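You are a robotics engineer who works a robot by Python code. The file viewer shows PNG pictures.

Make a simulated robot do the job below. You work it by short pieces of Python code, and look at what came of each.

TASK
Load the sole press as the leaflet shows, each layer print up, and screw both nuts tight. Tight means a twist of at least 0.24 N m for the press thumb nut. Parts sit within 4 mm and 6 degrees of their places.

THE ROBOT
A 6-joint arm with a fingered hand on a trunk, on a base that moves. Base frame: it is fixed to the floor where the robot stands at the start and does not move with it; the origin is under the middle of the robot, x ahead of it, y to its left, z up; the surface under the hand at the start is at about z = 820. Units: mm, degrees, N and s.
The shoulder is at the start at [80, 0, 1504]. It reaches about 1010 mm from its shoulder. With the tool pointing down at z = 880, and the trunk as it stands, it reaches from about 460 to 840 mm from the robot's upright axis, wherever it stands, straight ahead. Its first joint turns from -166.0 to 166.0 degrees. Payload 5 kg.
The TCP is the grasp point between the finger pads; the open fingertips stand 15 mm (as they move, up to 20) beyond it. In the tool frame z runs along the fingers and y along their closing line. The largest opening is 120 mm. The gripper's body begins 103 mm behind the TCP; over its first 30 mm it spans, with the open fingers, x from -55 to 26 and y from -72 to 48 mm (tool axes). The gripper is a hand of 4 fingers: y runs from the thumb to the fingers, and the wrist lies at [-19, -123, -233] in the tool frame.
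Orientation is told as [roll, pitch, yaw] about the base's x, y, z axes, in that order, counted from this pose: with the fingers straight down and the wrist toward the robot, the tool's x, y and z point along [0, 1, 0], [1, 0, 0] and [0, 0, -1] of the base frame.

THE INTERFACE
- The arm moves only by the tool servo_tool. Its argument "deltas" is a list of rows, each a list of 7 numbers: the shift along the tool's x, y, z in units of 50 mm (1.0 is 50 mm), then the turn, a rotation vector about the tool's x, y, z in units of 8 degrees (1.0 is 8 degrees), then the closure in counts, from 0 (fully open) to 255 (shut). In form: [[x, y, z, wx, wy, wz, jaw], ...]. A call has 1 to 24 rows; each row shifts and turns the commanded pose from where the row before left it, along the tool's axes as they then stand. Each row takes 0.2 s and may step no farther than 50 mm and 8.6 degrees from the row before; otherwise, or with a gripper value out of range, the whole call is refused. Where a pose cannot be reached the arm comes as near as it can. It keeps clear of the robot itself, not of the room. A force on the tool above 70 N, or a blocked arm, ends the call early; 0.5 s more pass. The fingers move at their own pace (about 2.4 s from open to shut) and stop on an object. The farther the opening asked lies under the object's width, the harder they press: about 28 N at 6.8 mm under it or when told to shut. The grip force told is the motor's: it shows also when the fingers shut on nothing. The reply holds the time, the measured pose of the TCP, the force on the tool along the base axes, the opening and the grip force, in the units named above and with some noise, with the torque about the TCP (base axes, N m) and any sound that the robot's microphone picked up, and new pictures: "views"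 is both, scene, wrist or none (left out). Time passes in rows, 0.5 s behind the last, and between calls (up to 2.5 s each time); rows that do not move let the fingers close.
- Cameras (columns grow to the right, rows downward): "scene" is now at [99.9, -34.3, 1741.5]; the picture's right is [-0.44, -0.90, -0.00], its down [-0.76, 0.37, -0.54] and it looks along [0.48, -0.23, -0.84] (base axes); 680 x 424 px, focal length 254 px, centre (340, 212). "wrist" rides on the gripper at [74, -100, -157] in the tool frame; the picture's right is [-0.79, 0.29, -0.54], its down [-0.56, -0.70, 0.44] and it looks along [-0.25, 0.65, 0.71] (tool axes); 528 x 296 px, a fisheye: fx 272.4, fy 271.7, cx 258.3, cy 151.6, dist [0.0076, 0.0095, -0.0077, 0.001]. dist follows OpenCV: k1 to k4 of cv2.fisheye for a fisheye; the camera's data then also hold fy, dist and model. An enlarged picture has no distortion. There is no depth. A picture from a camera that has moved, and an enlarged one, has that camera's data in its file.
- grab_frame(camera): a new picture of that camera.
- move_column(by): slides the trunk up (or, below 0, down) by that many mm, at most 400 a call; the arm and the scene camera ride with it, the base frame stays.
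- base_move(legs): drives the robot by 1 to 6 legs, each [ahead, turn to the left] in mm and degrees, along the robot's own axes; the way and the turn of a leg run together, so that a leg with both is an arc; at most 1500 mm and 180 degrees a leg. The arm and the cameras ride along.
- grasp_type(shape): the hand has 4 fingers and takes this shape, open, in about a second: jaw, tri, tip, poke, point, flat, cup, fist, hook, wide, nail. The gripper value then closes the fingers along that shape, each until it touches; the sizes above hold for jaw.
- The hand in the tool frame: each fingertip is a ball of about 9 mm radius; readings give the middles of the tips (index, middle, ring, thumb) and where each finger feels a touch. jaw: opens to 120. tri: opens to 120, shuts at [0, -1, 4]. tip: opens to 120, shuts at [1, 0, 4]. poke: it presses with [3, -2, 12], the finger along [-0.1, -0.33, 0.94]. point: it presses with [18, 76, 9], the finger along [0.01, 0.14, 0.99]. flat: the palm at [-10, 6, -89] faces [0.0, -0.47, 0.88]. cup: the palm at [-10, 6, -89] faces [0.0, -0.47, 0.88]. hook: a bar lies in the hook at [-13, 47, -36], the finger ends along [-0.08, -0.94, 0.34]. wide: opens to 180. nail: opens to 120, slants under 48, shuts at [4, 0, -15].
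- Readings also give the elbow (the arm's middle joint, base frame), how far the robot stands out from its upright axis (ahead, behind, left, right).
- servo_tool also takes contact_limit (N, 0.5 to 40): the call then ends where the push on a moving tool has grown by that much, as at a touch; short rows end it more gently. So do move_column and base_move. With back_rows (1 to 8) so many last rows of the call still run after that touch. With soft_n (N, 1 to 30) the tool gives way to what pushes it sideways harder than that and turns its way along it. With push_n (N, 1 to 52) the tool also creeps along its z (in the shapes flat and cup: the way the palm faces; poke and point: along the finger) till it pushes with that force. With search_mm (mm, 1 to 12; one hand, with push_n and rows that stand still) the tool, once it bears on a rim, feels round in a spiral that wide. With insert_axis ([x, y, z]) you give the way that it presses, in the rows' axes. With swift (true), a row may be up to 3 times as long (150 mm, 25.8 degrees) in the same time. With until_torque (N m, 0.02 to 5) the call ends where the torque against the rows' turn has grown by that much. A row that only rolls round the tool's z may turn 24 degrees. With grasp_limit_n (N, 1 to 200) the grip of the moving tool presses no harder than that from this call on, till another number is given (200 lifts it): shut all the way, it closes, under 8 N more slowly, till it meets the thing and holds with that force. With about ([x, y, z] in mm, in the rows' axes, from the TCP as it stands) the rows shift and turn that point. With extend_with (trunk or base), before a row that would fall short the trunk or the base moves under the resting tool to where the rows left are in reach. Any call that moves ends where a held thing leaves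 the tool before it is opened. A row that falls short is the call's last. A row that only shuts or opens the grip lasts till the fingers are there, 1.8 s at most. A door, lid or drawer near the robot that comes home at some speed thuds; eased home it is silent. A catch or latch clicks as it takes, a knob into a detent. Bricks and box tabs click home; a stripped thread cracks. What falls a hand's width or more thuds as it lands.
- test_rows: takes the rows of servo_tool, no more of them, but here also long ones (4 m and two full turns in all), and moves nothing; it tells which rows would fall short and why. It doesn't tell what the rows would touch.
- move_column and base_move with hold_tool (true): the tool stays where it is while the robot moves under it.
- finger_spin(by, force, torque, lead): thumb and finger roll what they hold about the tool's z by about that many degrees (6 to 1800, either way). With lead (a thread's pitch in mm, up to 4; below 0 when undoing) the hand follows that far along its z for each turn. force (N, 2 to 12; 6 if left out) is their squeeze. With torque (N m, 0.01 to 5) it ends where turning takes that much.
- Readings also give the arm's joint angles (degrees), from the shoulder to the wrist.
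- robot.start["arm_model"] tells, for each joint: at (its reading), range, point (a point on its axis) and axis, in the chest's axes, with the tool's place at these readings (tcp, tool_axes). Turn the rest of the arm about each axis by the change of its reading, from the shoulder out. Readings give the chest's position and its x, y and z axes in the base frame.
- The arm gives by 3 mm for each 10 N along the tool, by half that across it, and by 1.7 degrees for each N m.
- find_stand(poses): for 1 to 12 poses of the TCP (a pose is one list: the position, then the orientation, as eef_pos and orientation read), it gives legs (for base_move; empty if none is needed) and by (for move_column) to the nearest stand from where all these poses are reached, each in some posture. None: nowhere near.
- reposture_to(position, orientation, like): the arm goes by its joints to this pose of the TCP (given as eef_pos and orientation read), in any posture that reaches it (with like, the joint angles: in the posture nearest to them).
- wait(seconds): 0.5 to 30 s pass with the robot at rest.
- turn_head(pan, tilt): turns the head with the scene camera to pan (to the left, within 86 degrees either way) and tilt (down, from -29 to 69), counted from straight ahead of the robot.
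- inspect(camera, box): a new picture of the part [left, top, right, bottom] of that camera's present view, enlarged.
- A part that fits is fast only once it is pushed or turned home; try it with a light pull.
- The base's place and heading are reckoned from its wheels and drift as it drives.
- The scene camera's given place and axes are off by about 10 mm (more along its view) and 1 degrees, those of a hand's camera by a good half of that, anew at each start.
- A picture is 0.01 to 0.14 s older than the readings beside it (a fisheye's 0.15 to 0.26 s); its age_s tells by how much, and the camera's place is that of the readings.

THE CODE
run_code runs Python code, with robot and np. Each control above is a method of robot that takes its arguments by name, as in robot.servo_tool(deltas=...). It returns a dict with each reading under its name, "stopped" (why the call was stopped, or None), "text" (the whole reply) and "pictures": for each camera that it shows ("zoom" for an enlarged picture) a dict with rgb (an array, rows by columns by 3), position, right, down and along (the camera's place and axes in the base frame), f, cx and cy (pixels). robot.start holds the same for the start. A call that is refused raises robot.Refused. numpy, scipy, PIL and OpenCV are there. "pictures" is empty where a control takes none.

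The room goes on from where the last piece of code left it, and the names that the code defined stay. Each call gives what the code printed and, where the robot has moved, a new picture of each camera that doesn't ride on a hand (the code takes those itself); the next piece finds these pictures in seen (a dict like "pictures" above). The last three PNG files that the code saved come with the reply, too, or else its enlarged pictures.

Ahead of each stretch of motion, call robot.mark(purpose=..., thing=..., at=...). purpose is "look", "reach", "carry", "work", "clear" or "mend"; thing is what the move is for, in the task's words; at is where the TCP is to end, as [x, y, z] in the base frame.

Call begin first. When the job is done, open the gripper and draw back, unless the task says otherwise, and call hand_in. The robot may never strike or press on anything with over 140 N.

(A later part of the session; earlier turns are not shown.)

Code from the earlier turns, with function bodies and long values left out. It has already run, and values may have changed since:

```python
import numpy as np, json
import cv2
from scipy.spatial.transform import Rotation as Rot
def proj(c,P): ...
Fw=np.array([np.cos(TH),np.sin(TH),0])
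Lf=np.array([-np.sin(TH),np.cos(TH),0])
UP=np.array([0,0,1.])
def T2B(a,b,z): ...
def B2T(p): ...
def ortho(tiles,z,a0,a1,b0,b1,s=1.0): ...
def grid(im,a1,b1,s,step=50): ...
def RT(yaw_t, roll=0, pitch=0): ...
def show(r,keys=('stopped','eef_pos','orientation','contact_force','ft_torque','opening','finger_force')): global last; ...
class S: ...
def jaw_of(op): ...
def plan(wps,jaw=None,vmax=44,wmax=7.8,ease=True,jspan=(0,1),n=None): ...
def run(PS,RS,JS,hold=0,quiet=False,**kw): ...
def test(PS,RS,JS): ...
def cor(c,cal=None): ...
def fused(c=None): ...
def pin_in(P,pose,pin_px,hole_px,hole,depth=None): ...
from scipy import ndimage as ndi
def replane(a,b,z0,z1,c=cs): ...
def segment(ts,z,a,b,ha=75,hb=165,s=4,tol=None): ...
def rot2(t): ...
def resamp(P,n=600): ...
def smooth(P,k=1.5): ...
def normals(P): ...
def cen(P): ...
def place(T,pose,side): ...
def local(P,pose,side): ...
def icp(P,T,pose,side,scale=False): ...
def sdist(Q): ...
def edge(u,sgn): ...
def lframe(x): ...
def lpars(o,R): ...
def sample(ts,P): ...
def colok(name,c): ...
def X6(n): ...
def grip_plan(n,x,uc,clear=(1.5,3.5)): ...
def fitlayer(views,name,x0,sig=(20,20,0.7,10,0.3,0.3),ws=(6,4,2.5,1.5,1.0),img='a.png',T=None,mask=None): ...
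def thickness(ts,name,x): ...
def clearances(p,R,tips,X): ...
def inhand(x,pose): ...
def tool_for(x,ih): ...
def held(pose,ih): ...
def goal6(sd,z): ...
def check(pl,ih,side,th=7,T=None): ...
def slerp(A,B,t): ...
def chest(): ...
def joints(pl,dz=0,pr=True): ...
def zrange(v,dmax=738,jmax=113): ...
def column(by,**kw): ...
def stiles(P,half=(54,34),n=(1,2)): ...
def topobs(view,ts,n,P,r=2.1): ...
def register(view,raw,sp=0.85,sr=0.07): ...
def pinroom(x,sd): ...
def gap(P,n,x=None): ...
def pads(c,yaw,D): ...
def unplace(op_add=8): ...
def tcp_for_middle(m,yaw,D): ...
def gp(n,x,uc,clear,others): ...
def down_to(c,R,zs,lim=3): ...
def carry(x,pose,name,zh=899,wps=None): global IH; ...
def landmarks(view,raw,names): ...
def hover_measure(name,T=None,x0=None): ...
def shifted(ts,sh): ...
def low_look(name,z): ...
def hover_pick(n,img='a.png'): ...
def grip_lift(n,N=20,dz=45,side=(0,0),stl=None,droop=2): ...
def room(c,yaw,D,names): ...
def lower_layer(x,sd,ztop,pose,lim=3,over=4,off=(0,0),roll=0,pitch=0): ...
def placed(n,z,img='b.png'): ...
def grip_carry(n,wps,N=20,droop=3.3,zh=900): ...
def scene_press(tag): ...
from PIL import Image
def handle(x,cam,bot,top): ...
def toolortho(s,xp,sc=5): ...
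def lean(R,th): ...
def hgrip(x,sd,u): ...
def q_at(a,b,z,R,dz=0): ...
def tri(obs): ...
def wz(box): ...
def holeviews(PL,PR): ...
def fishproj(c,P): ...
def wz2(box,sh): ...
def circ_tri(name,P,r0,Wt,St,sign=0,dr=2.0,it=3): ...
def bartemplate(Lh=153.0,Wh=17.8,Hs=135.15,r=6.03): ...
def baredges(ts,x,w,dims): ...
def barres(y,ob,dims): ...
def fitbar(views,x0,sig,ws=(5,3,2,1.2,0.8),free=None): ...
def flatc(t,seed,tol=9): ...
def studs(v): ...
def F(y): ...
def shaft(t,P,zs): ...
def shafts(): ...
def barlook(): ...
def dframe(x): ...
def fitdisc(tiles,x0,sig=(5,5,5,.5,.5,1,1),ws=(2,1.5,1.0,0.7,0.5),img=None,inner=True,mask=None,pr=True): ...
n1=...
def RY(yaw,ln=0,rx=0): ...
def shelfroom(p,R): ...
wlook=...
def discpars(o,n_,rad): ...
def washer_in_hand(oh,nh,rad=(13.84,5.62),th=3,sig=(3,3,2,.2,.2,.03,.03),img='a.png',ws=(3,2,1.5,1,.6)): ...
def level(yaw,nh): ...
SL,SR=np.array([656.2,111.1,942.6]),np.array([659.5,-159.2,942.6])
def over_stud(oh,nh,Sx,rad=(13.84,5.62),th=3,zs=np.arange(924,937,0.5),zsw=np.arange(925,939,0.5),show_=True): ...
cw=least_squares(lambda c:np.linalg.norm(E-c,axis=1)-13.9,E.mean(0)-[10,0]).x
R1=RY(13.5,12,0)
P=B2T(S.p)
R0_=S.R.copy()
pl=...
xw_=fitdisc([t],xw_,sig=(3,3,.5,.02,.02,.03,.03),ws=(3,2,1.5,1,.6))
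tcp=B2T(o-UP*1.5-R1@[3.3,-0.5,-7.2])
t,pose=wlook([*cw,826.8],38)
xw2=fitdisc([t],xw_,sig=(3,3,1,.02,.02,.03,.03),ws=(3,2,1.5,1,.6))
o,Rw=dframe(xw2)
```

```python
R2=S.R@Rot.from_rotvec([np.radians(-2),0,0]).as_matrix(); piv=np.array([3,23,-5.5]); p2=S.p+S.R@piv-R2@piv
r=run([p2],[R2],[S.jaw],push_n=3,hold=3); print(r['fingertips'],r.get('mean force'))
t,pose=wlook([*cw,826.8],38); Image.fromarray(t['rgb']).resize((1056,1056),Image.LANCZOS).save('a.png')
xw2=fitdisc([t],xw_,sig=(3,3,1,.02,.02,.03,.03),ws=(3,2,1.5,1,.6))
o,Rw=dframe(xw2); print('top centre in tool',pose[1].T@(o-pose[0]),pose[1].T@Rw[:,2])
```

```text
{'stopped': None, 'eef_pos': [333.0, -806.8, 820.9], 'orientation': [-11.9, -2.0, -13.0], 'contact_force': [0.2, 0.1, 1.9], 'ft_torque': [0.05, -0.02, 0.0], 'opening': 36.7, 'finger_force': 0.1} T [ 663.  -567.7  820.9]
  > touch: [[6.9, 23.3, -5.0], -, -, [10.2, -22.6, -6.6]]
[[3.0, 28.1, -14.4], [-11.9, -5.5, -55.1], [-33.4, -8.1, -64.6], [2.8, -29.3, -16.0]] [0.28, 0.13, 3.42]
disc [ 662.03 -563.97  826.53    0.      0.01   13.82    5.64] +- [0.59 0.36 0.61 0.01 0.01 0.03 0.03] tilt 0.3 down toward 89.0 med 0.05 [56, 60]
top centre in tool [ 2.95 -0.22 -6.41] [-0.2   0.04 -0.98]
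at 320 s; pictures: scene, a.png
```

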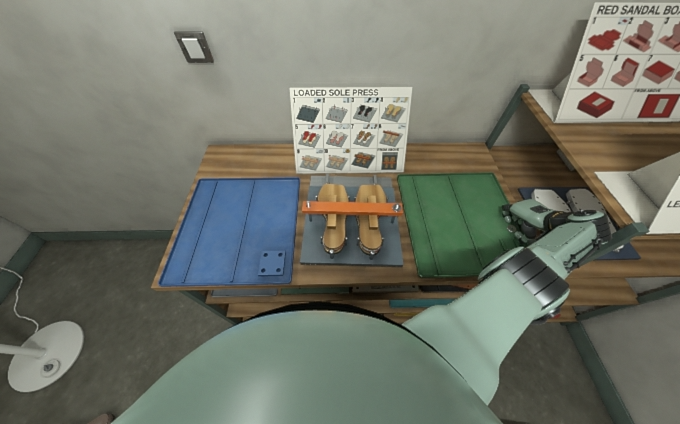

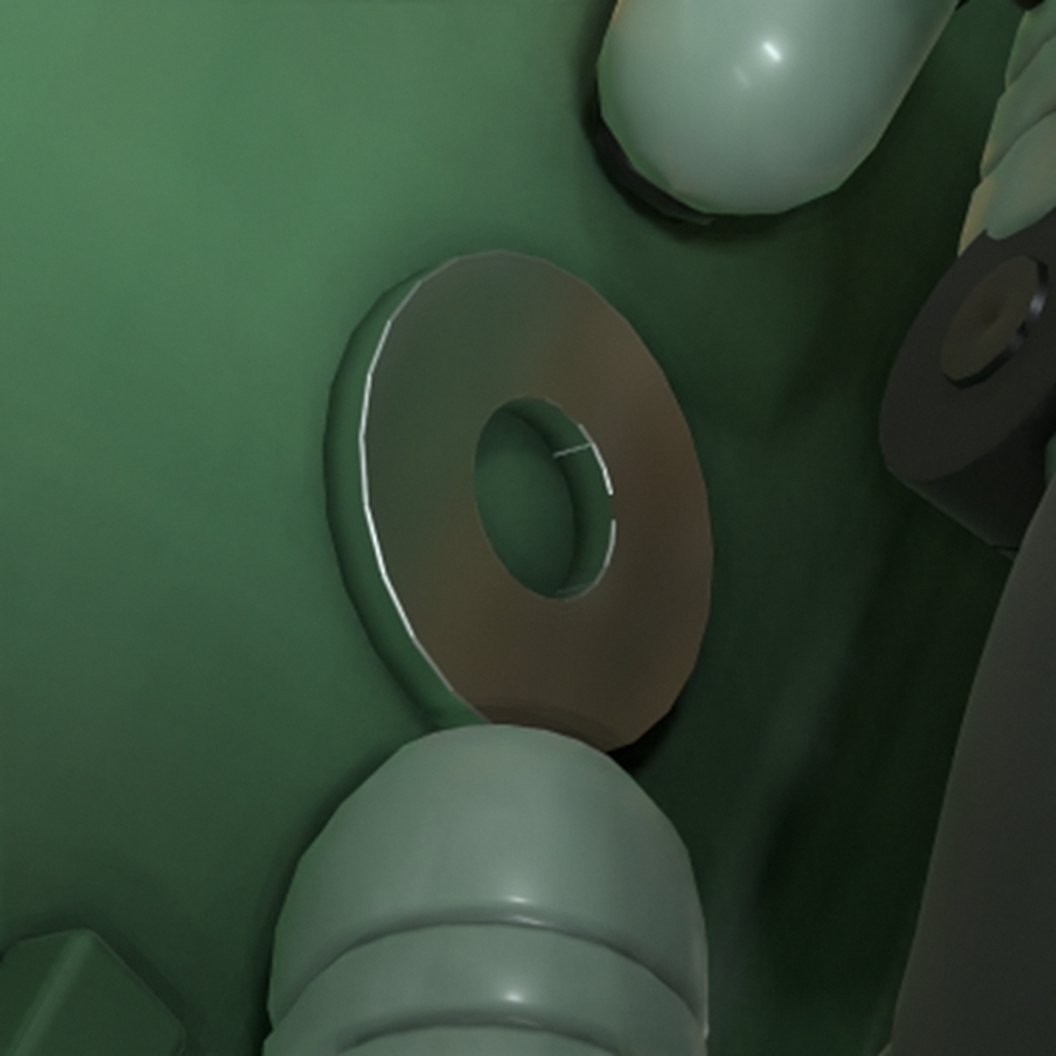

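```python
r=run([S.p],[S.R],[255],grasp_limit_n=5,push_n=3,hold=2); print(r['fingertips'])
oh,nh,pose=washer_in_hand(pose[1].T@(o-pose[0]),pose[1].T@Rw[:,2],img='w.png')
tt=r.get('touch') or [None]*4
if tt[0] is not None and tt[3] is not None and r['opening']>14:
    robot.mark(purpose='carry',thing='washer',at=list(T2B(656,111,925)))
    r=run([S.p+[0,0,d] for d in(4,12,20)],[S.R]*3,[255]*3,hold=1); print(r['fingertips'])
    oh,nh,pose=washer_in_hand(oh,nh)
```

```text
{'stopped': None, 'eef_pos': [333.3, -806.9, 821.3], 'orientation': [-11.9, -2.1, -13.1], 'contact_force': [1.2, -1.4, 3.7], 'ft_torque': [0.08, 0.0, 0.0], 'opening': 20.0, 'finger_force': 4.6} T [ 663.3 -567.6  821.3]
  > touch: [[8.3, 12.4, -5.4], -, -, [5.2, -16.2, -5.3]]
[[3.7, 18.4, -13.9], [-12.5, -5.8, -55.5], [-33.4, -8.1, -64.6], [2.9, -21.8, -16.1]]
disc [ 661.2  -563.56  827.31    0.     -0.     13.84    5.63] +- [0.84 0.5  0.86 0.01 0.01 0.03 0.03] tilt 0.1 down toward -85.0 med 0.06 [49, 58]
top centre in tool [ 3.44 -1.18 -6.91] normal [-0.21  0.03 -0.98]
{'stopped': None, 'eef_pos': [333.1, -807.6, 839.8], 'orientation': [-11.9, -2.1, -13.0], 'contact_force': [-0.3, -0.2, 0.0], 'ft_torque': [-0.02, -0.01, 0.04], 'opening': 18.2, 'finger_force': 4.9} T [ 663.4 -568.4  839.8]
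  > touch: [[3.4, 10.5, -7.2], -, -, [2.8, -15.1, -6.7]]
  off command by [-0.2 -0.7 -1.5]
[[4.5, 17.1, -14.3], [-11.3, -3.7, -67.1], [-32.9, -7.6, -74.9], [3.3, -21.2, -16.2]]
disc [ 660.06 -562.45  845.59    0.01    0.     13.84    5.63] +- [0.84 0.49 0.87 0.01 0.01 0.03 0.03] tilt 0.6 down toward 2.0 med 0.06 [48, 58]
top centre in tool [ 5.39 -1.22 -7.62] normal [-0.21  0.04 -0.98]
at 322 s; pictures: scene, w.png, a.png, b.png
```

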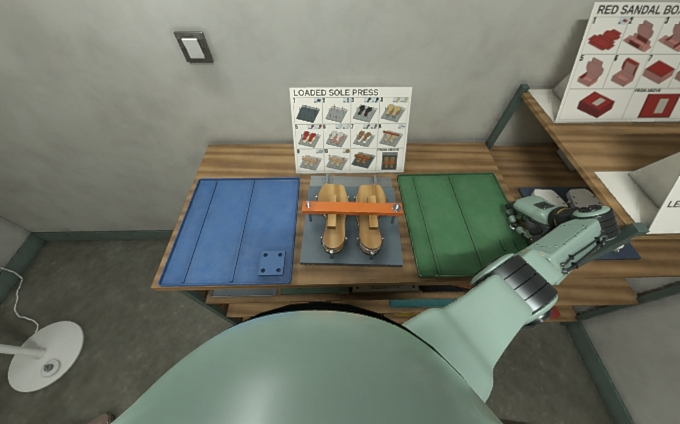

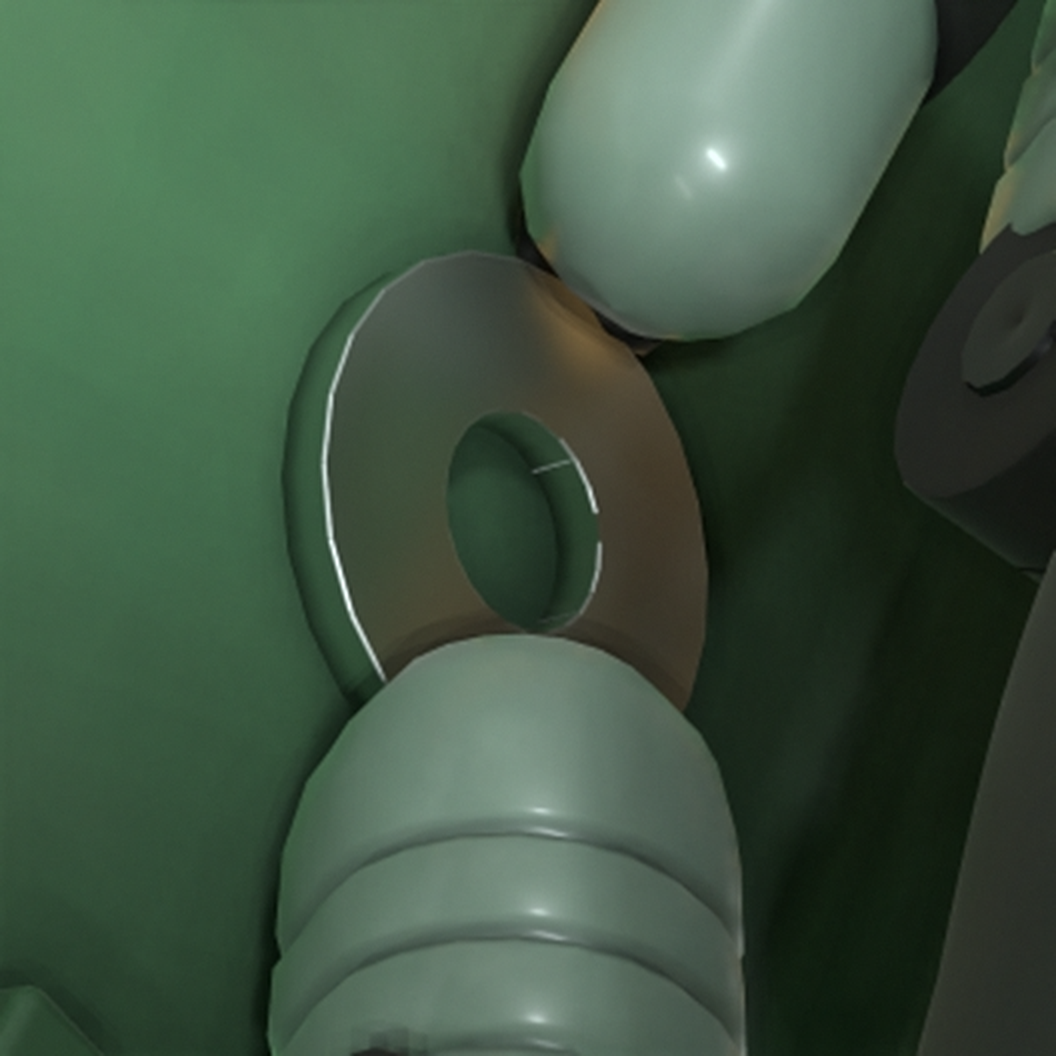

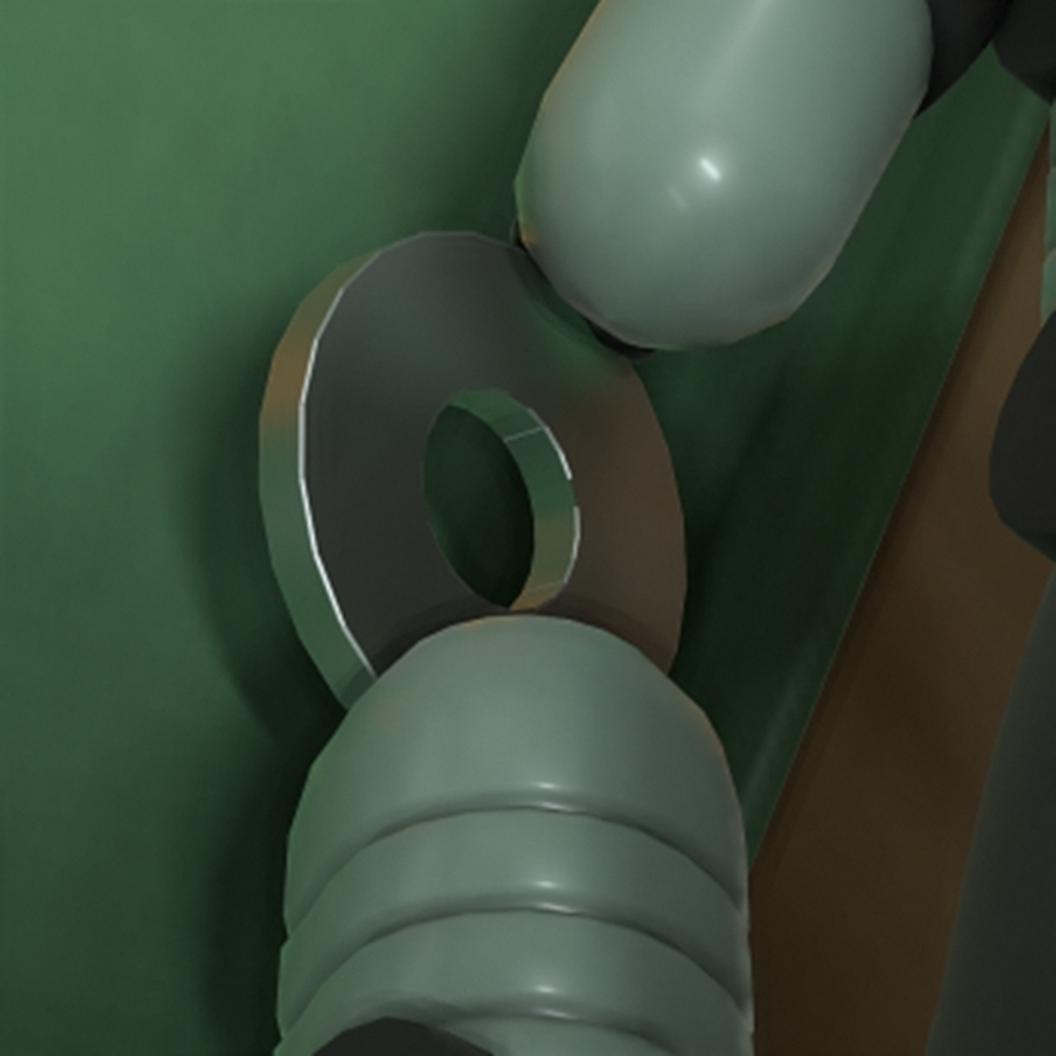

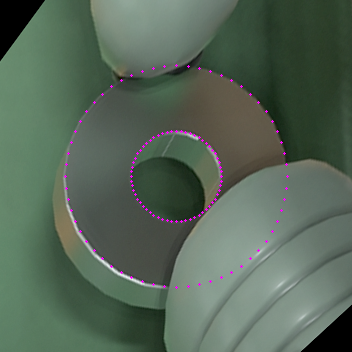

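```python
S.p=S.p+0.6*(pose[0]-S.p)
r=column(100); print(r.get('touch'))
oh,nh,pose=washer_in_hand(oh,nh)
Cs=cor(robot.grab_frame(camera='scene')['pictures']['scene'])['position']
for yaw in(-70,-55,-40,-25,0,75,90):
    R=level(yaw,nh); p=T2B(*(SL+[0,0,10]))-R@oh; los=R.T@(Cs-p); los/=-los[2]; cw_=B2T(R@[74,-100,-157])
    print(yaw,q_at(*B2T(p),R),'sight at z=-100',(los[:2]*100).round(),'wrist',B2T(p+R@[-19,-123,-233]).round(),'cam azimuth',np.degrees(np.arctan2(cw_[1],cw_[0])).round())
```

```text
{'stopped': None, 'eef_pos': [333.4, -807.2, 938.1], 'orientation': [-11.9, -2.1, -13.0], 'contact_force': [-0.2, 0.0, -0.4], 'ft_torque': [-0.02, -0.04, 0.01], 'opening': 18.2, 'finger_force': 5.6} T [ 663.5 -567.9  938.1]
  > touch: [[2.2, 10.9, -7.1], -, -, [1.9, -15.5, -6.7]]
[74.2, -29.0, 1430.5]
[[2.2, 10.9, -7.1], None, None, [1.9, -15.5, -6.7]]
disc [ 659.51 -562.04  945.06    0.01   -0.     13.83    5.63] +- [0.84 0.49 0.87 0.01 0.01 0.03 0.03] tilt 0.3 down toward -23.0 med 0.07 [48, 58]
top centre in tool [ 5.53 -1.55 -8.03] normal [-0.21  0.04 -0.98]
-70 (array([ -23.,   24.,   90.,  -45., -121.,   70.]), np.float64(0.0)) sight at z=-100 [-99.  -5.] wrist [ 633.  241. 1173.] cam azimuth 65.0
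-55 (array([ -24.,   19.,   97.,  -45., -113.,   58.]), np.float64(0.0)) sight at z=-100 [-93. -24.] wrist [ 600.  231. 1173.] cam azimuth 80.0
-40 (array([ -24.,   15.,  104.,  -42., -105.,   46.]), np.float64(0.0)) sight at z=-100 [-81. -41.] wrist [ 571.  212. 1173.] cam azimuth 95.0
-25 (array([-22.,  10., 109., -36., -97.,  33.]), np.float64(0.0)) sight at z=-100 [-66. -53.] wrist [ 548.  187. 1173.] cam azimuth 110.0
0 (array([-16.,   5., 116., -21., -86.,   9.]), np.float64(0.0)) sight at z=-100 [-36. -62.] wrist [ 526.  134. 1173.] cam azimuth 135.0
75 (array([  5.,  13., 106.,  36., -96., -70.]), np.float64(0.0)) sight at z=-100 [ 33. -24.] wrist [ 601.   -9. 1173.] cam azimuth -150.0
90 (array([   6.,   17.,  100.,   41., -104.,  -83.]), np.float64(0.0)) sight at z=-100 [ 38. -10.] wrist [ 633.  -19. 1173.] cam azimuth -135.0
at 324 s; pictures: scene, a.png, b.png
```

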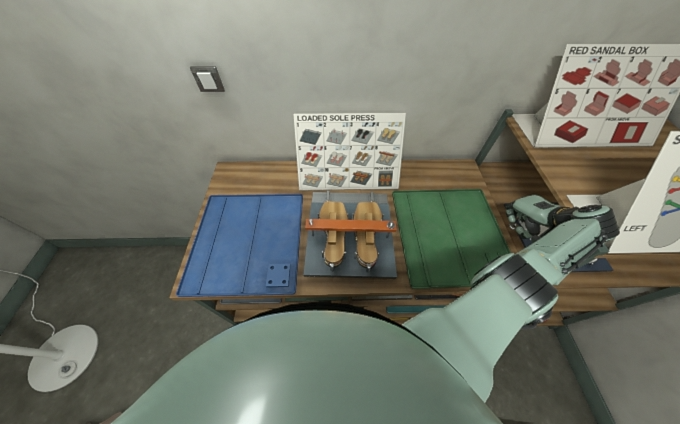

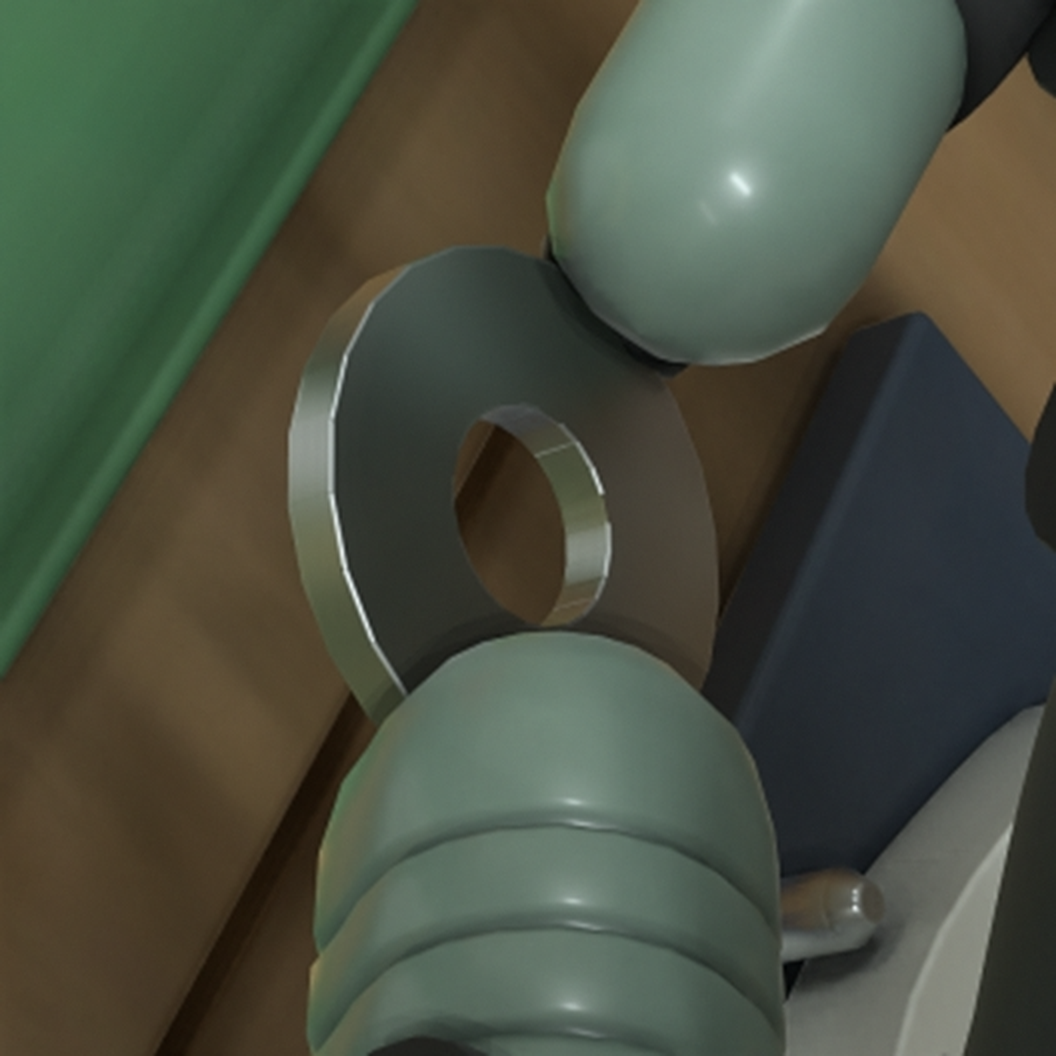

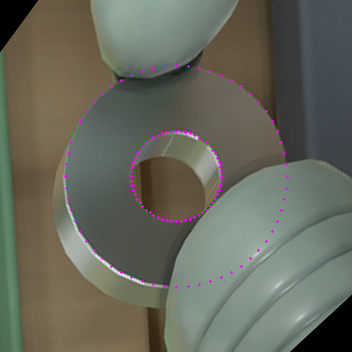

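```python
S.p=pose[0].copy(); P=B2T(S.p); R0_=S.R.copy(); R1=level(-35,nh); hp=T2B(*(SL+[0,0,12]))-R1@oh; H=B2T(hp); print(H)
pl=plan([(T2B(660,-400,955),slerp(R0_,R1,0.2)),(T2B(660,-170,965),slerp(R0_,R1,0.6)),(T2B(H[0],H[1]-45,H[2]+12),R1),(hp,R1)],vmax=42,wmax=6)
t=test(*pl); print(len(pl[0]),t); _=joints(pl)
robot.mark(purpose='carry',thing='washer',at=list(hp-[0,0,28]))
if 'every row' in t:
    r=run(*pl,hold=3)
    oh,nh,pose=washer_in_hand(oh,nh)
    mv,xw_,xs_,tw,ts=over_stud(oh,nh,SL)
```

```text
[653.64 104.24 947.98]
18 every row is in reach
fingertips at the last pose, as now bent (base frame): [[644.0, -214.0, 961.0], [630.0, -196.0, 1015.0], [612.0, -203.0, 1028.0], [625.0, -181.0, 962.0]]
j6 [ -71  -75  -78  -79  -80  -81  -81  -82  -82  -84  -86  -88  -92  -96  -99 -102 -103 -103] elbow min 46.0 err 0.0
{'stopped': None, 'eef_pos': [629.9, -202.1, 948.6], 'orientation': [-12.3, -1.9, -61.7], 'contact_force': [-0.7, 0.1, 1.2], 'ft_torque': [-0.01, 0.02, 0.0], 'opening': 18.2, 'finger_force': 5.3} T [653.  105.9 948.6]
  > touch: [[2.9, 11.0, -6.6], -, -, [2.0, -14.5, -7.5]]
  off command by [0.18 1.77 0.62]
disc [654.71 112.85 955.64   0.01   0.01  13.83   5.64] +- [0.22 1.02 0.92 0.01 0.01 0.03 0.03] tilt 0.7 down toward 25.0 med 0.09 [44, 58]
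top centre in tool [ 6.3  -2.12 -8.71] normal [-0.2   0.04 -0.98]
bottom centre [654.7  112.87 952.66] stud off 0.5 along [0.98 0.18] width 9.7 28
bottom centre [653.9  112.   952.66] stud off -1.37 along [-0.23  0.97] width 9.95 26
move [ 0.73 -1.24] map says [ 1.5  -1.77] [ 2.3 -0.9]
at 328 s; pictures: scene, a.png, b.png
```

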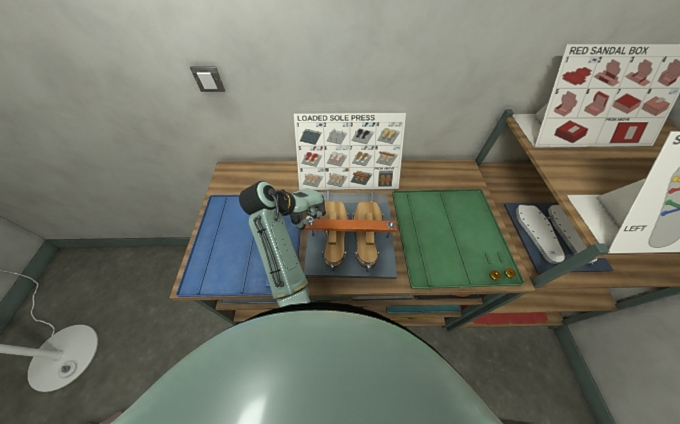

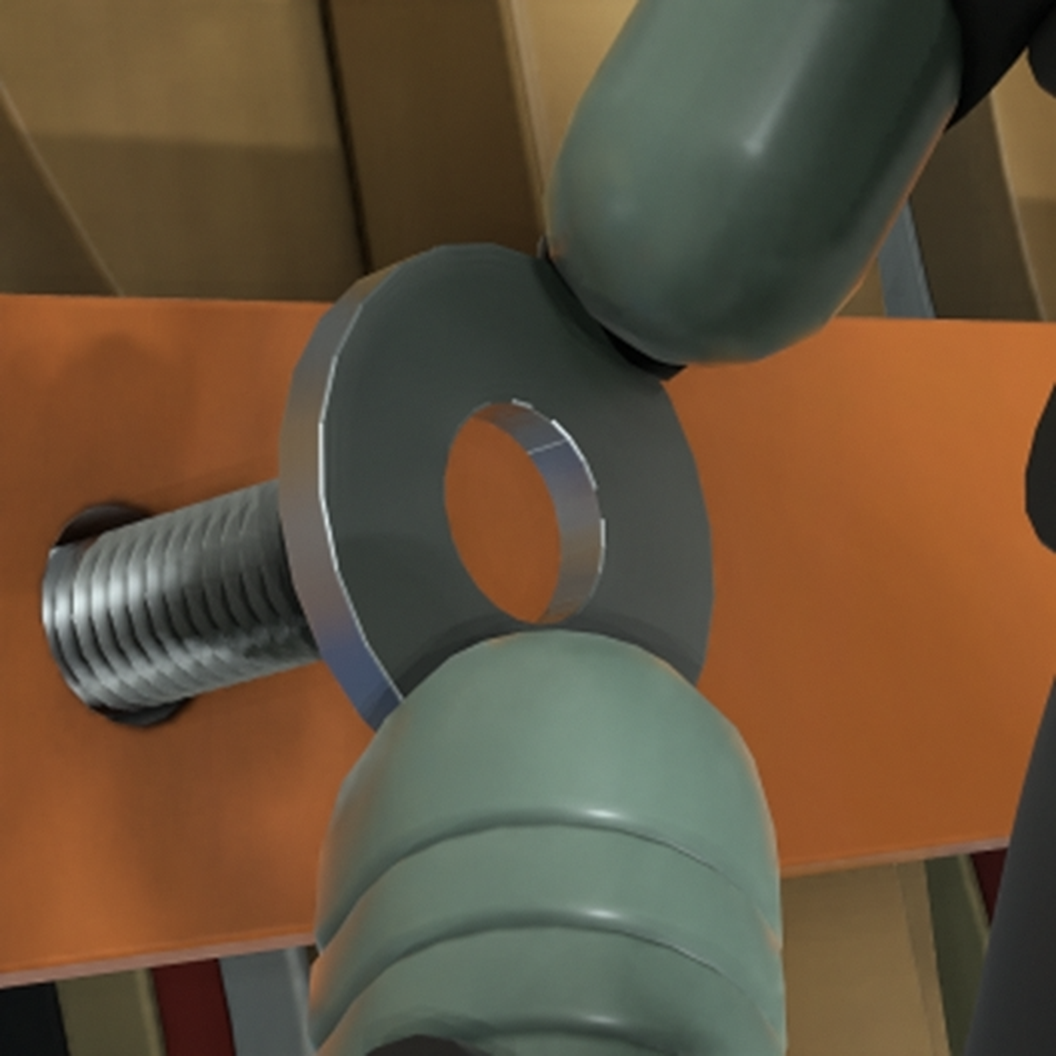

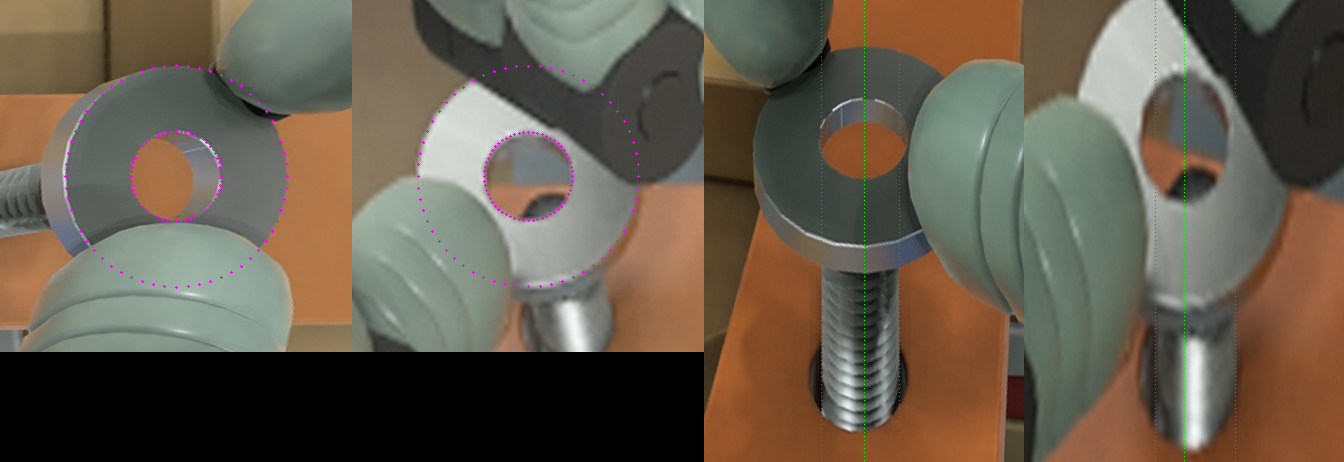

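```python
r=run([S.p+T2B(0.6,-1.0,-3),S.p+T2B(0.7,-1.2,-6)],[S.R]*2,[255]*2,hold=2)
mv,xw_,xs_,tw,ts=over_stud(oh,nh,SL,zs=np.arange(922,932,0.5),zsw=np.arange(923,934,0.5))
```

```text
{'stopped': None, 'eef_pos': [630.8, -205.0, 942.2], 'orientation': [-12.3, -1.9, -61.7], 'contact_force': [-0.2, -0.3, 0.4], 'ft_torque': [0.0, 0.01, 0.03], 'opening': 18.2, 'finger_force': 4.5} T [655.1 103.7 942.2]
  > touch: [[2.5, 10.9, -7.2], -, -, [2.0, -14.3, -7.2]]
bottom centre [657.24 111.61 946.35] stud off -1.67 along [0.98 0.18] width 9.75 22
bottom centre [655.97 111.06 946.35] stud off -0.07 along [-0.23  0.97] width 9.95 20
move [-1.62 -0.45] map says [-1.04 -0.51] [0.23 0.04]
at 329 s; pictures: scene, b.png
```

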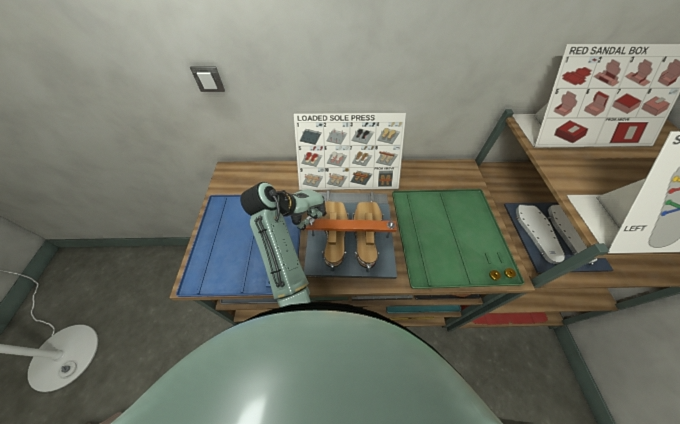

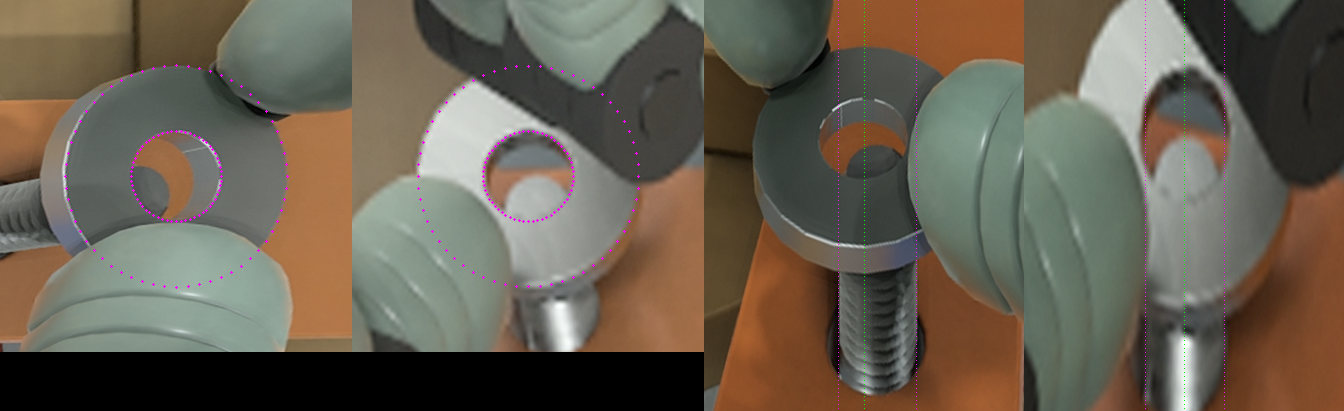

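```python
ds=(1.0,2.0,3.2,4.5,6,8,11,15,19,22,24.5,26.5)
r=run([S.p+T2B(-1.4,-0.4,-d) for d in ds],[S.R]*len(ds),[255]*len(ds),contact_limit=1.5)
tw,pose=wlook(SL-[0,0,12],38); Image.fromarray(tw['rgb']).resize((1056,1056),Image.LANCZOS).save('a.png')
```

```text
{'stopped': "stopped in row 11: the force on the tool changed by as much as was asked; the commanded pose now lies on the row's line, as far along as the tool got", 'eef_pos': [627.9, -204.7, 920.0], 'orientation': [-12.3, -1.9, -61.7], 'contact_force': [0.2, -0.1, 0.6], 'ft_torque': [-0.02, -0.03, 0.02], 'opening': 18.3, 'finger_force': 4.7} T [652.4 102.7 920. ]
  > touch: [[2.4, 11.1, -7.1], -, -, [1.7, -14.6, -6.7]]
at 332 s; pictures: scene, a.png
```

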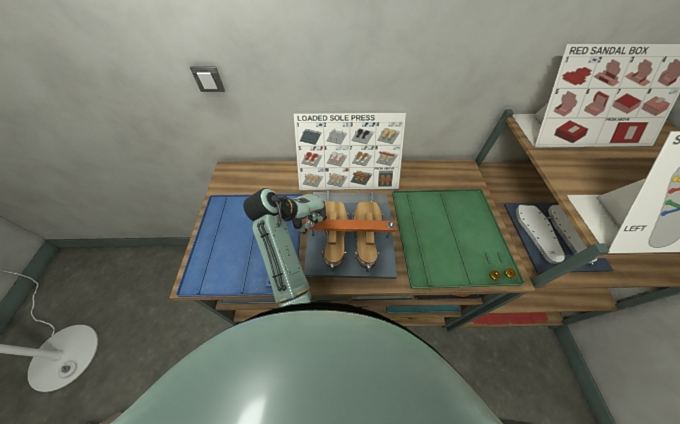

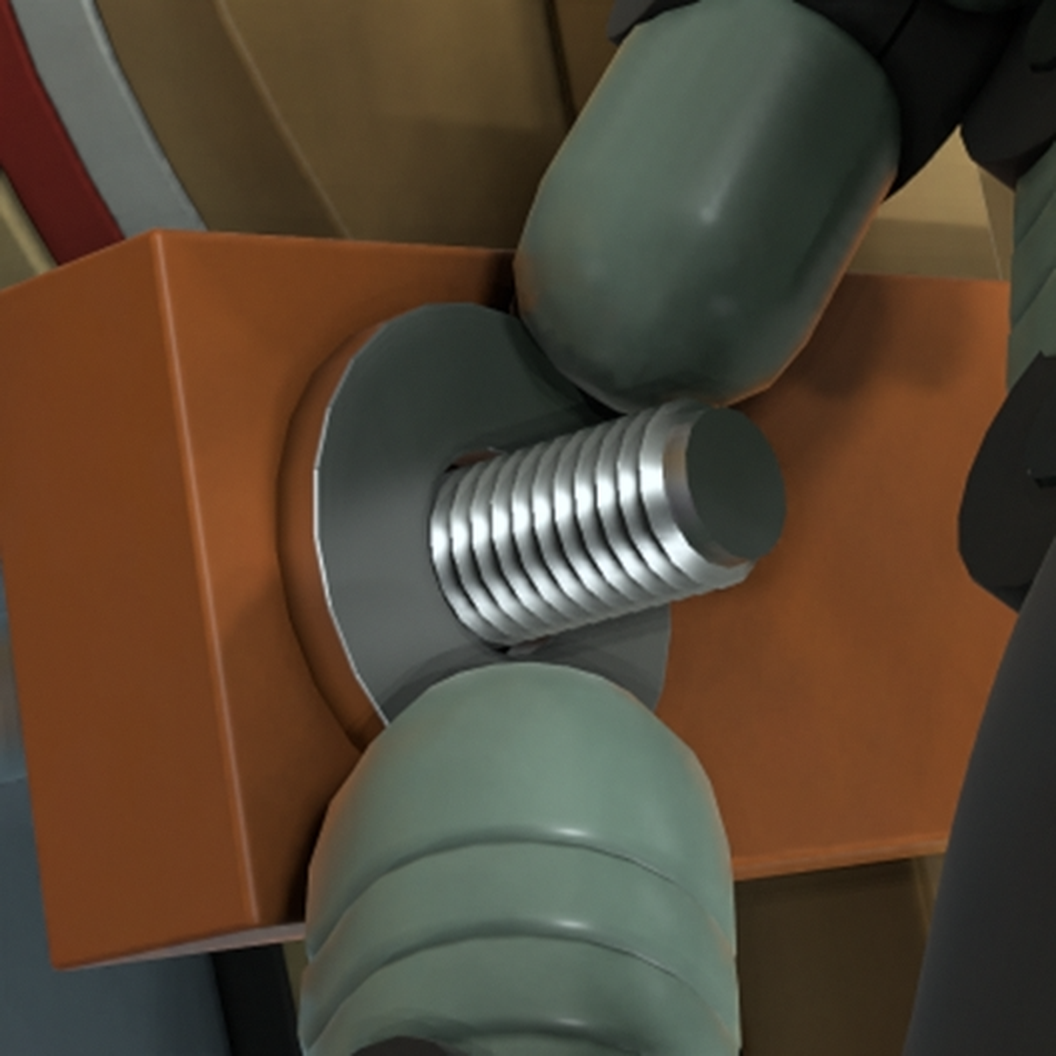

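```python
C=B2T(tw['position']); v=np.r_[(C-SL)[:2],0]; v/=np.linalg.norm(v); n3=np.array([-v[1],v[0],0])
Z,D=np.meshgrid(np.arange(950,915,-1/20),np.arange(-8,8,1/20),indexing='ij'); X=np.array([SL[0],SL[1],0])+D[...,None]*n3+np.sqrt(np.clip(25-D**2,0,None))[...,None]*v+Z[...,None]*[0,0,1]
uv=proj(tw,X@np.array([Fw,Lf,UP])).astype(np.float32); im=cv2.remap(tw['rgb'],uv[...,0],uv[...,1],cv2.INTER_CUBIC)
pr=im[200:470,120:200].mean((1,2)); pr-=ndi.gaussian_filter1d(pr,30); f=np.linspace(1,2.5,300); A=[abs((pr*np.exp(2j*np.pi*np.arange(len(pr))/20/q)).sum()) for q in f]; print('pitch',f[np.argmax(A)])
for z_ in range(950,915,-5): cv2.putText(im,str(z_),(2,(950-z_)*20+4),0,0.5,(0,255,0),1)
sn=[cor(t) for t in stiles([T2B(530,-500,835),T2B(535,-575,835)],half=(24,15))]
o1=grid(ortho(sn,835,480,600,-620,-460,5.8),600,-460,5.8,10)
Image.fromarray(np.hstack([im[:o1.shape[0]],o1[:im.shape[0]]])).save('a.png')
```

```text
pitch 1.5016722408026757
at 332 s; pictures: a.png
```

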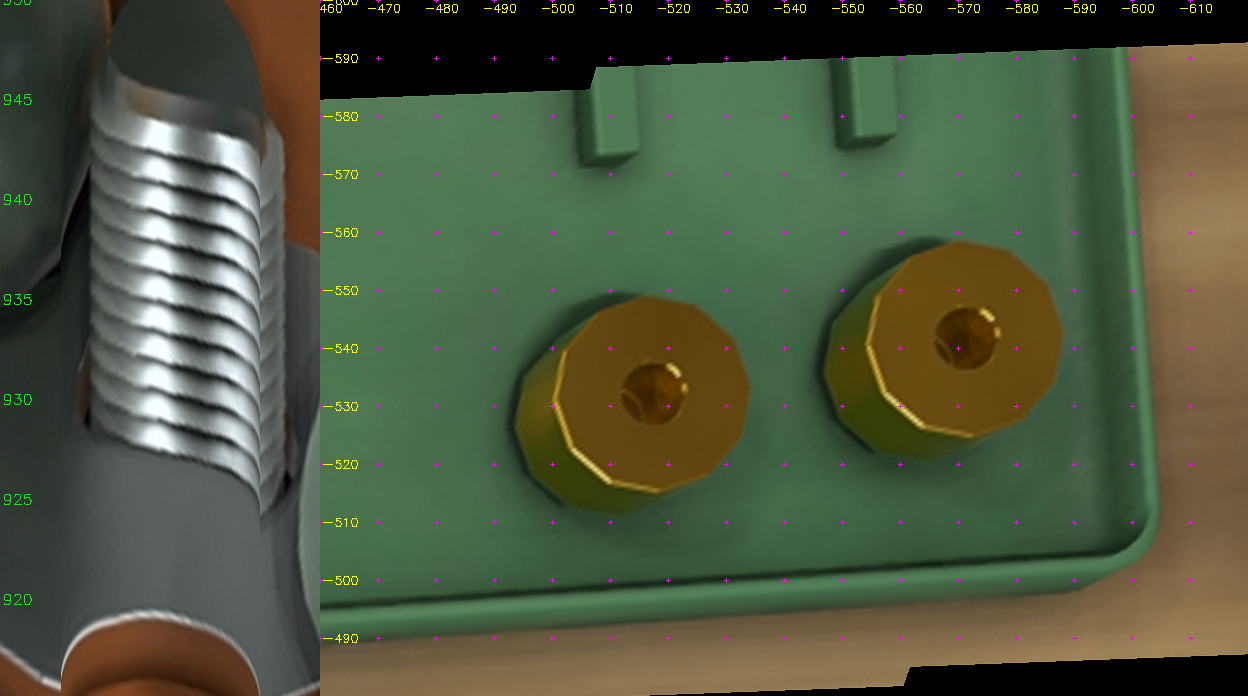

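```python
P=B2T(S.p); R0_=S.R.copy()
robot.mark(purpose='clear',thing='washer',at=list(T2B(P[0],P[1],965)))
r=run([S.p+[0,0,0.8]],[R0_],[jaw_of(38)])
r=run([S.p+[0,0,12],S.p+T2B(0,-1,32),S.p+T2B(0,-10,45)],[R0_]*3,[S.jaw]*3)
R1=RT(-44)
robot.mark(purpose='reach',thing='press thumb nut',at=list(T2B(n1[0],n1[1],870)))
r=robot.grasp_type(shape='tip'); show(r); S.jaw=0.
pl=plan([(T2B(625,-100,972),slerp(R0_,R1,0.5)),(T2B(580,-300,955),slerp(R0_,R1,0.9)),(T2B(n1[0]+4,n1[1]+25,900),R1),(T2B(n1[0],n1[1],871),R1)],jaw=jaw_of(38),jspan=(0,0.6))
t=test(*pl); print(len(pl[0]),t); _=joints(pl); print([tuple(map(int,shelfroom(p_,R_).values())) for p_,R_ in zip(*pl[:2])][-5:],q_at(n1[0],n1[1],839,R1))
if 'every row' in t:
    r=run(*pl,hold=2)
    t,pose=wlook(n1[:3],45); Image.fromarray(t['rgb']).resize((1056,1056),Image.LANCZOS).save('a.png')
    I=[]; xn=fitdisc([t],np.r_[n1[:2],839.7,0,0,16.4,5.3],sig=(3,3,.4,.005,.005,.3,.3),ws=(3,2,1.5,1,.7),img=I); Image.fromarray(I[0]).save('b.png'); print(B2T(pose[0]),last['fingertips'])
```

```text
{'stopped': None, 'eef_pos': [628.1, -203.7, 921.9], 'orientation': [-12.3, -1.9, -61.7], 'contact_force': [0.1, 0.4, -0.8], 'ft_torque': [-0.03, 0.02, -0.01], 'opening': 36.6, 'finger_force': 0.0} T [652.1 103.7 921.9]
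  off command by [0.2 1.  1.1]
{'stopped': None, 'eef_pos': [624.7, -211.7, 967.7], 'orientation': [-12.1, -1.9, -61.7], 'contact_force': [-0.9, -0.1, 0.1], 'ft_torque': [0.01, -0.04, -0.02], 'opening': 36.6, 'finger_force': 0.0} T [652.7  95.  967.7]
  off command by [1.34 1.91 1.9 ]
{'stopped': None, 'eef_pos': [624.8, -211.7, 967.5], 'orientation': [-12.3, -1.9, -61.7], 'contact_force': [-0.4, 0.3, 0.4], 'ft_torque': [0.0, -0.01, -0.01], 'opening': 114.6, 'finger_force': 0.0} T [652.8  95.  967.5]
16 every row is in reach
fingertips at the last pose, as now bent (base frame): [[262.0, -764.0, 871.0], [228.0, -699.0, 929.0], [206.0, -702.0, 939.0], [218.0, -634.0, 870.0]]
j6 [-104 -102 -100  -98  -96  -94  -92  -90  -88  -86  -84  -81  -78  -74  -69  -67] elbow min 81.0 err 0.0
[(174, 265), (133, 224), (94, 184), (67, 159), (59, 150)] (array([ 62.,  22.,  76.,  10., -62., -17.]), np.float64(0.0))
{'stopped': None, 'eef_pos': [239.6, -700.7, 872.8], 'orientation': [0.1, -0.2, -71.1], 'contact_force': [0.1, -0.4, 0.5], 'ft_torque': [0.02, -0.02, 0.0], 'opening': 38.9, 'finger_force': 0.0} T [ 531.6 -515.6  872.8]
  off command by [ 0.33 -1.4   1.8 ]
disc [ 530.42 -512.81  839.66   -0.     -0.     16.17    5.44] +- [0.08 0.26 0.4  0.   0.   0.09 0.07] tilt 0.0 down toward -113.0 med 0.17 [51, 60]
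[ 531.1  -516.34  872.85] [[1.5, 27.5, 5.0], [-11.4, -3.1, -55.4], [-32.9, -7.3, -64.3], [0.0, -28.5, 2.7]]
at 339 s; pictures: scene, a.png, b.png
```

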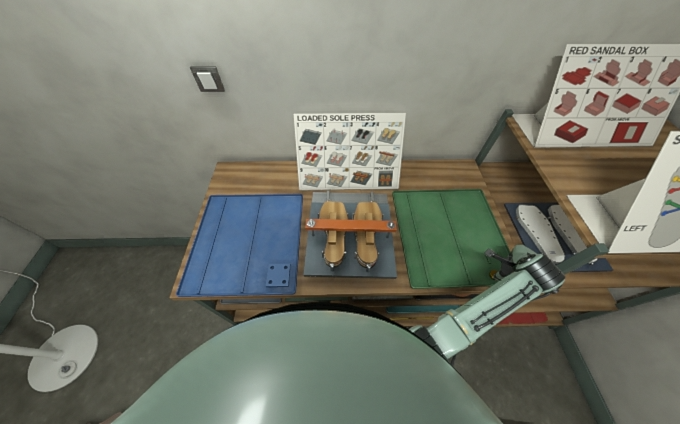

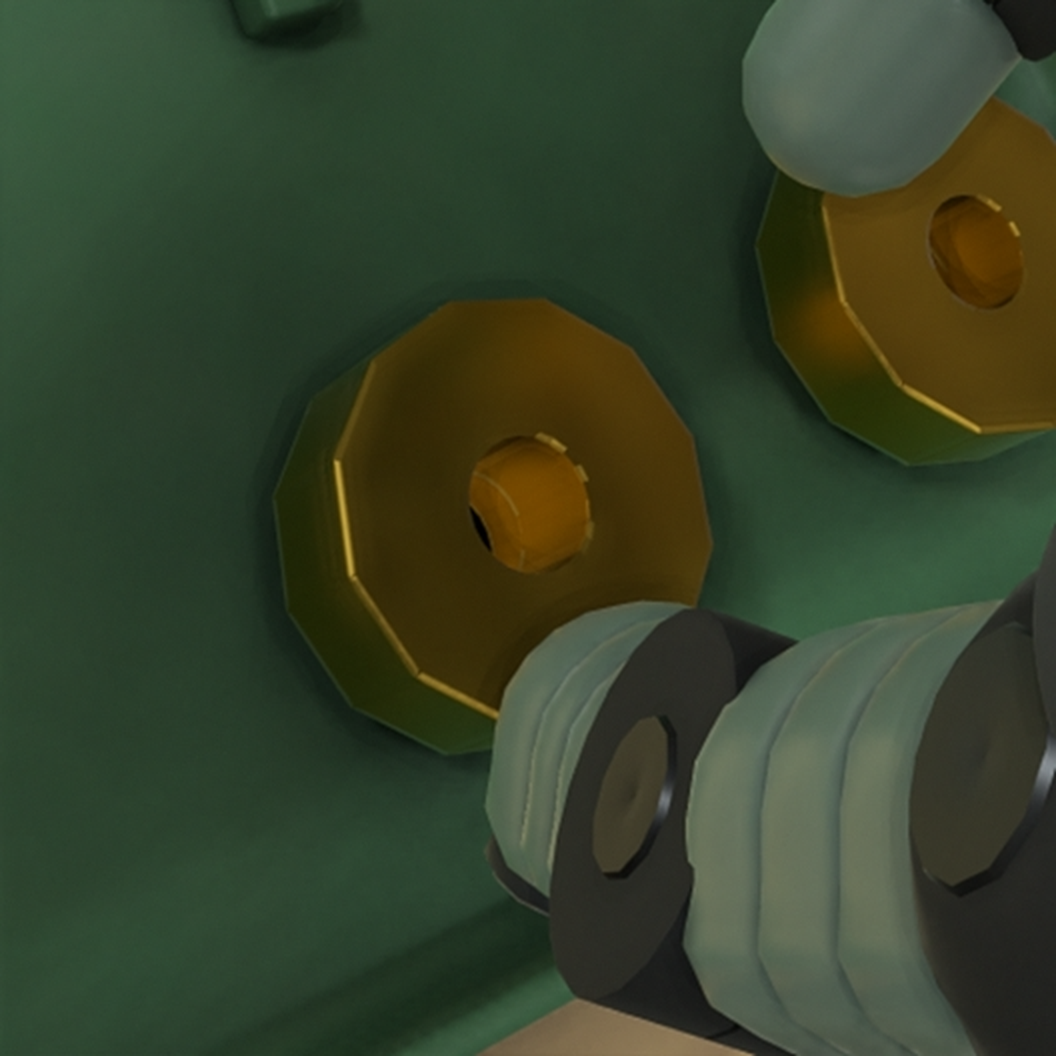

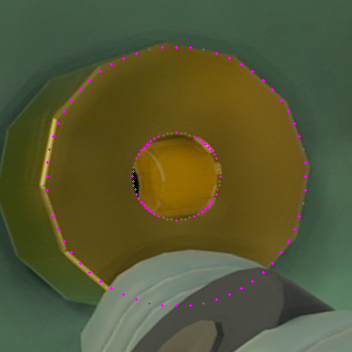

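```python
S.p=pose[0].copy(); R1=RT(-43)
tcp=B2T(T2B(530.5,-513.2,840)-R1@[0.7,-0.3,0])
robot.mark(purpose='reach',thing='press thumb nut',at=list(T2B(*tcp)))
r=down_to(tcp[:2],R1,(866,859,853,848,844,841.8,840.4),lim=2.5)
t,pose=wlook(n1[:3],40); Image.fromarray(t['rgb']).resize((1056,1056),Image.LANCZOS).save('a.png')
I=[]; xn=fitdisc([t],xn,sig=(3,3,.4,.005,.005,.1,.1),ws=(3,2,1.5,1,.7),img=I); Image.fromarray(I[0]).save('b.png')
o,Rw=dframe(xn); print('top centre in tool',pose[1].T@(o-pose[0]),last['fingertips'])
```

```text
{'stopped': None, 'eef_pos': [240.5, -697.2, 839.6], 'orientation': [0.1, -0.3, -70.1], 'contact_force': [0.2, 0.3, 0.8], 'ft_torque': [0.05, -0.02, -0.03], 'opening': 38.9, 'finger_force': 0.1} T [ 530.8 -512.   839.6]
  off command by [ 1.36  1.43 -0.8 ]
z 840.2774497607625
disc [ 530.43 -513.02  839.7     0.     -0.     16.16    5.52] +- [0.1  0.31 0.38 0.   0.   0.07 0.06] tilt 0.1 down toward -87.0 med 0.2 [60, 59]
top centre in tool [-0.16  0.46  0.58] [[1.5, 27.5, 5.0], [-11.4, -3.1, -55.4], [-32.9, -7.3, -64.3], [0.0, -28.5, 2.7]]
at 341 s; pictures: scene, a.png, b.png
```

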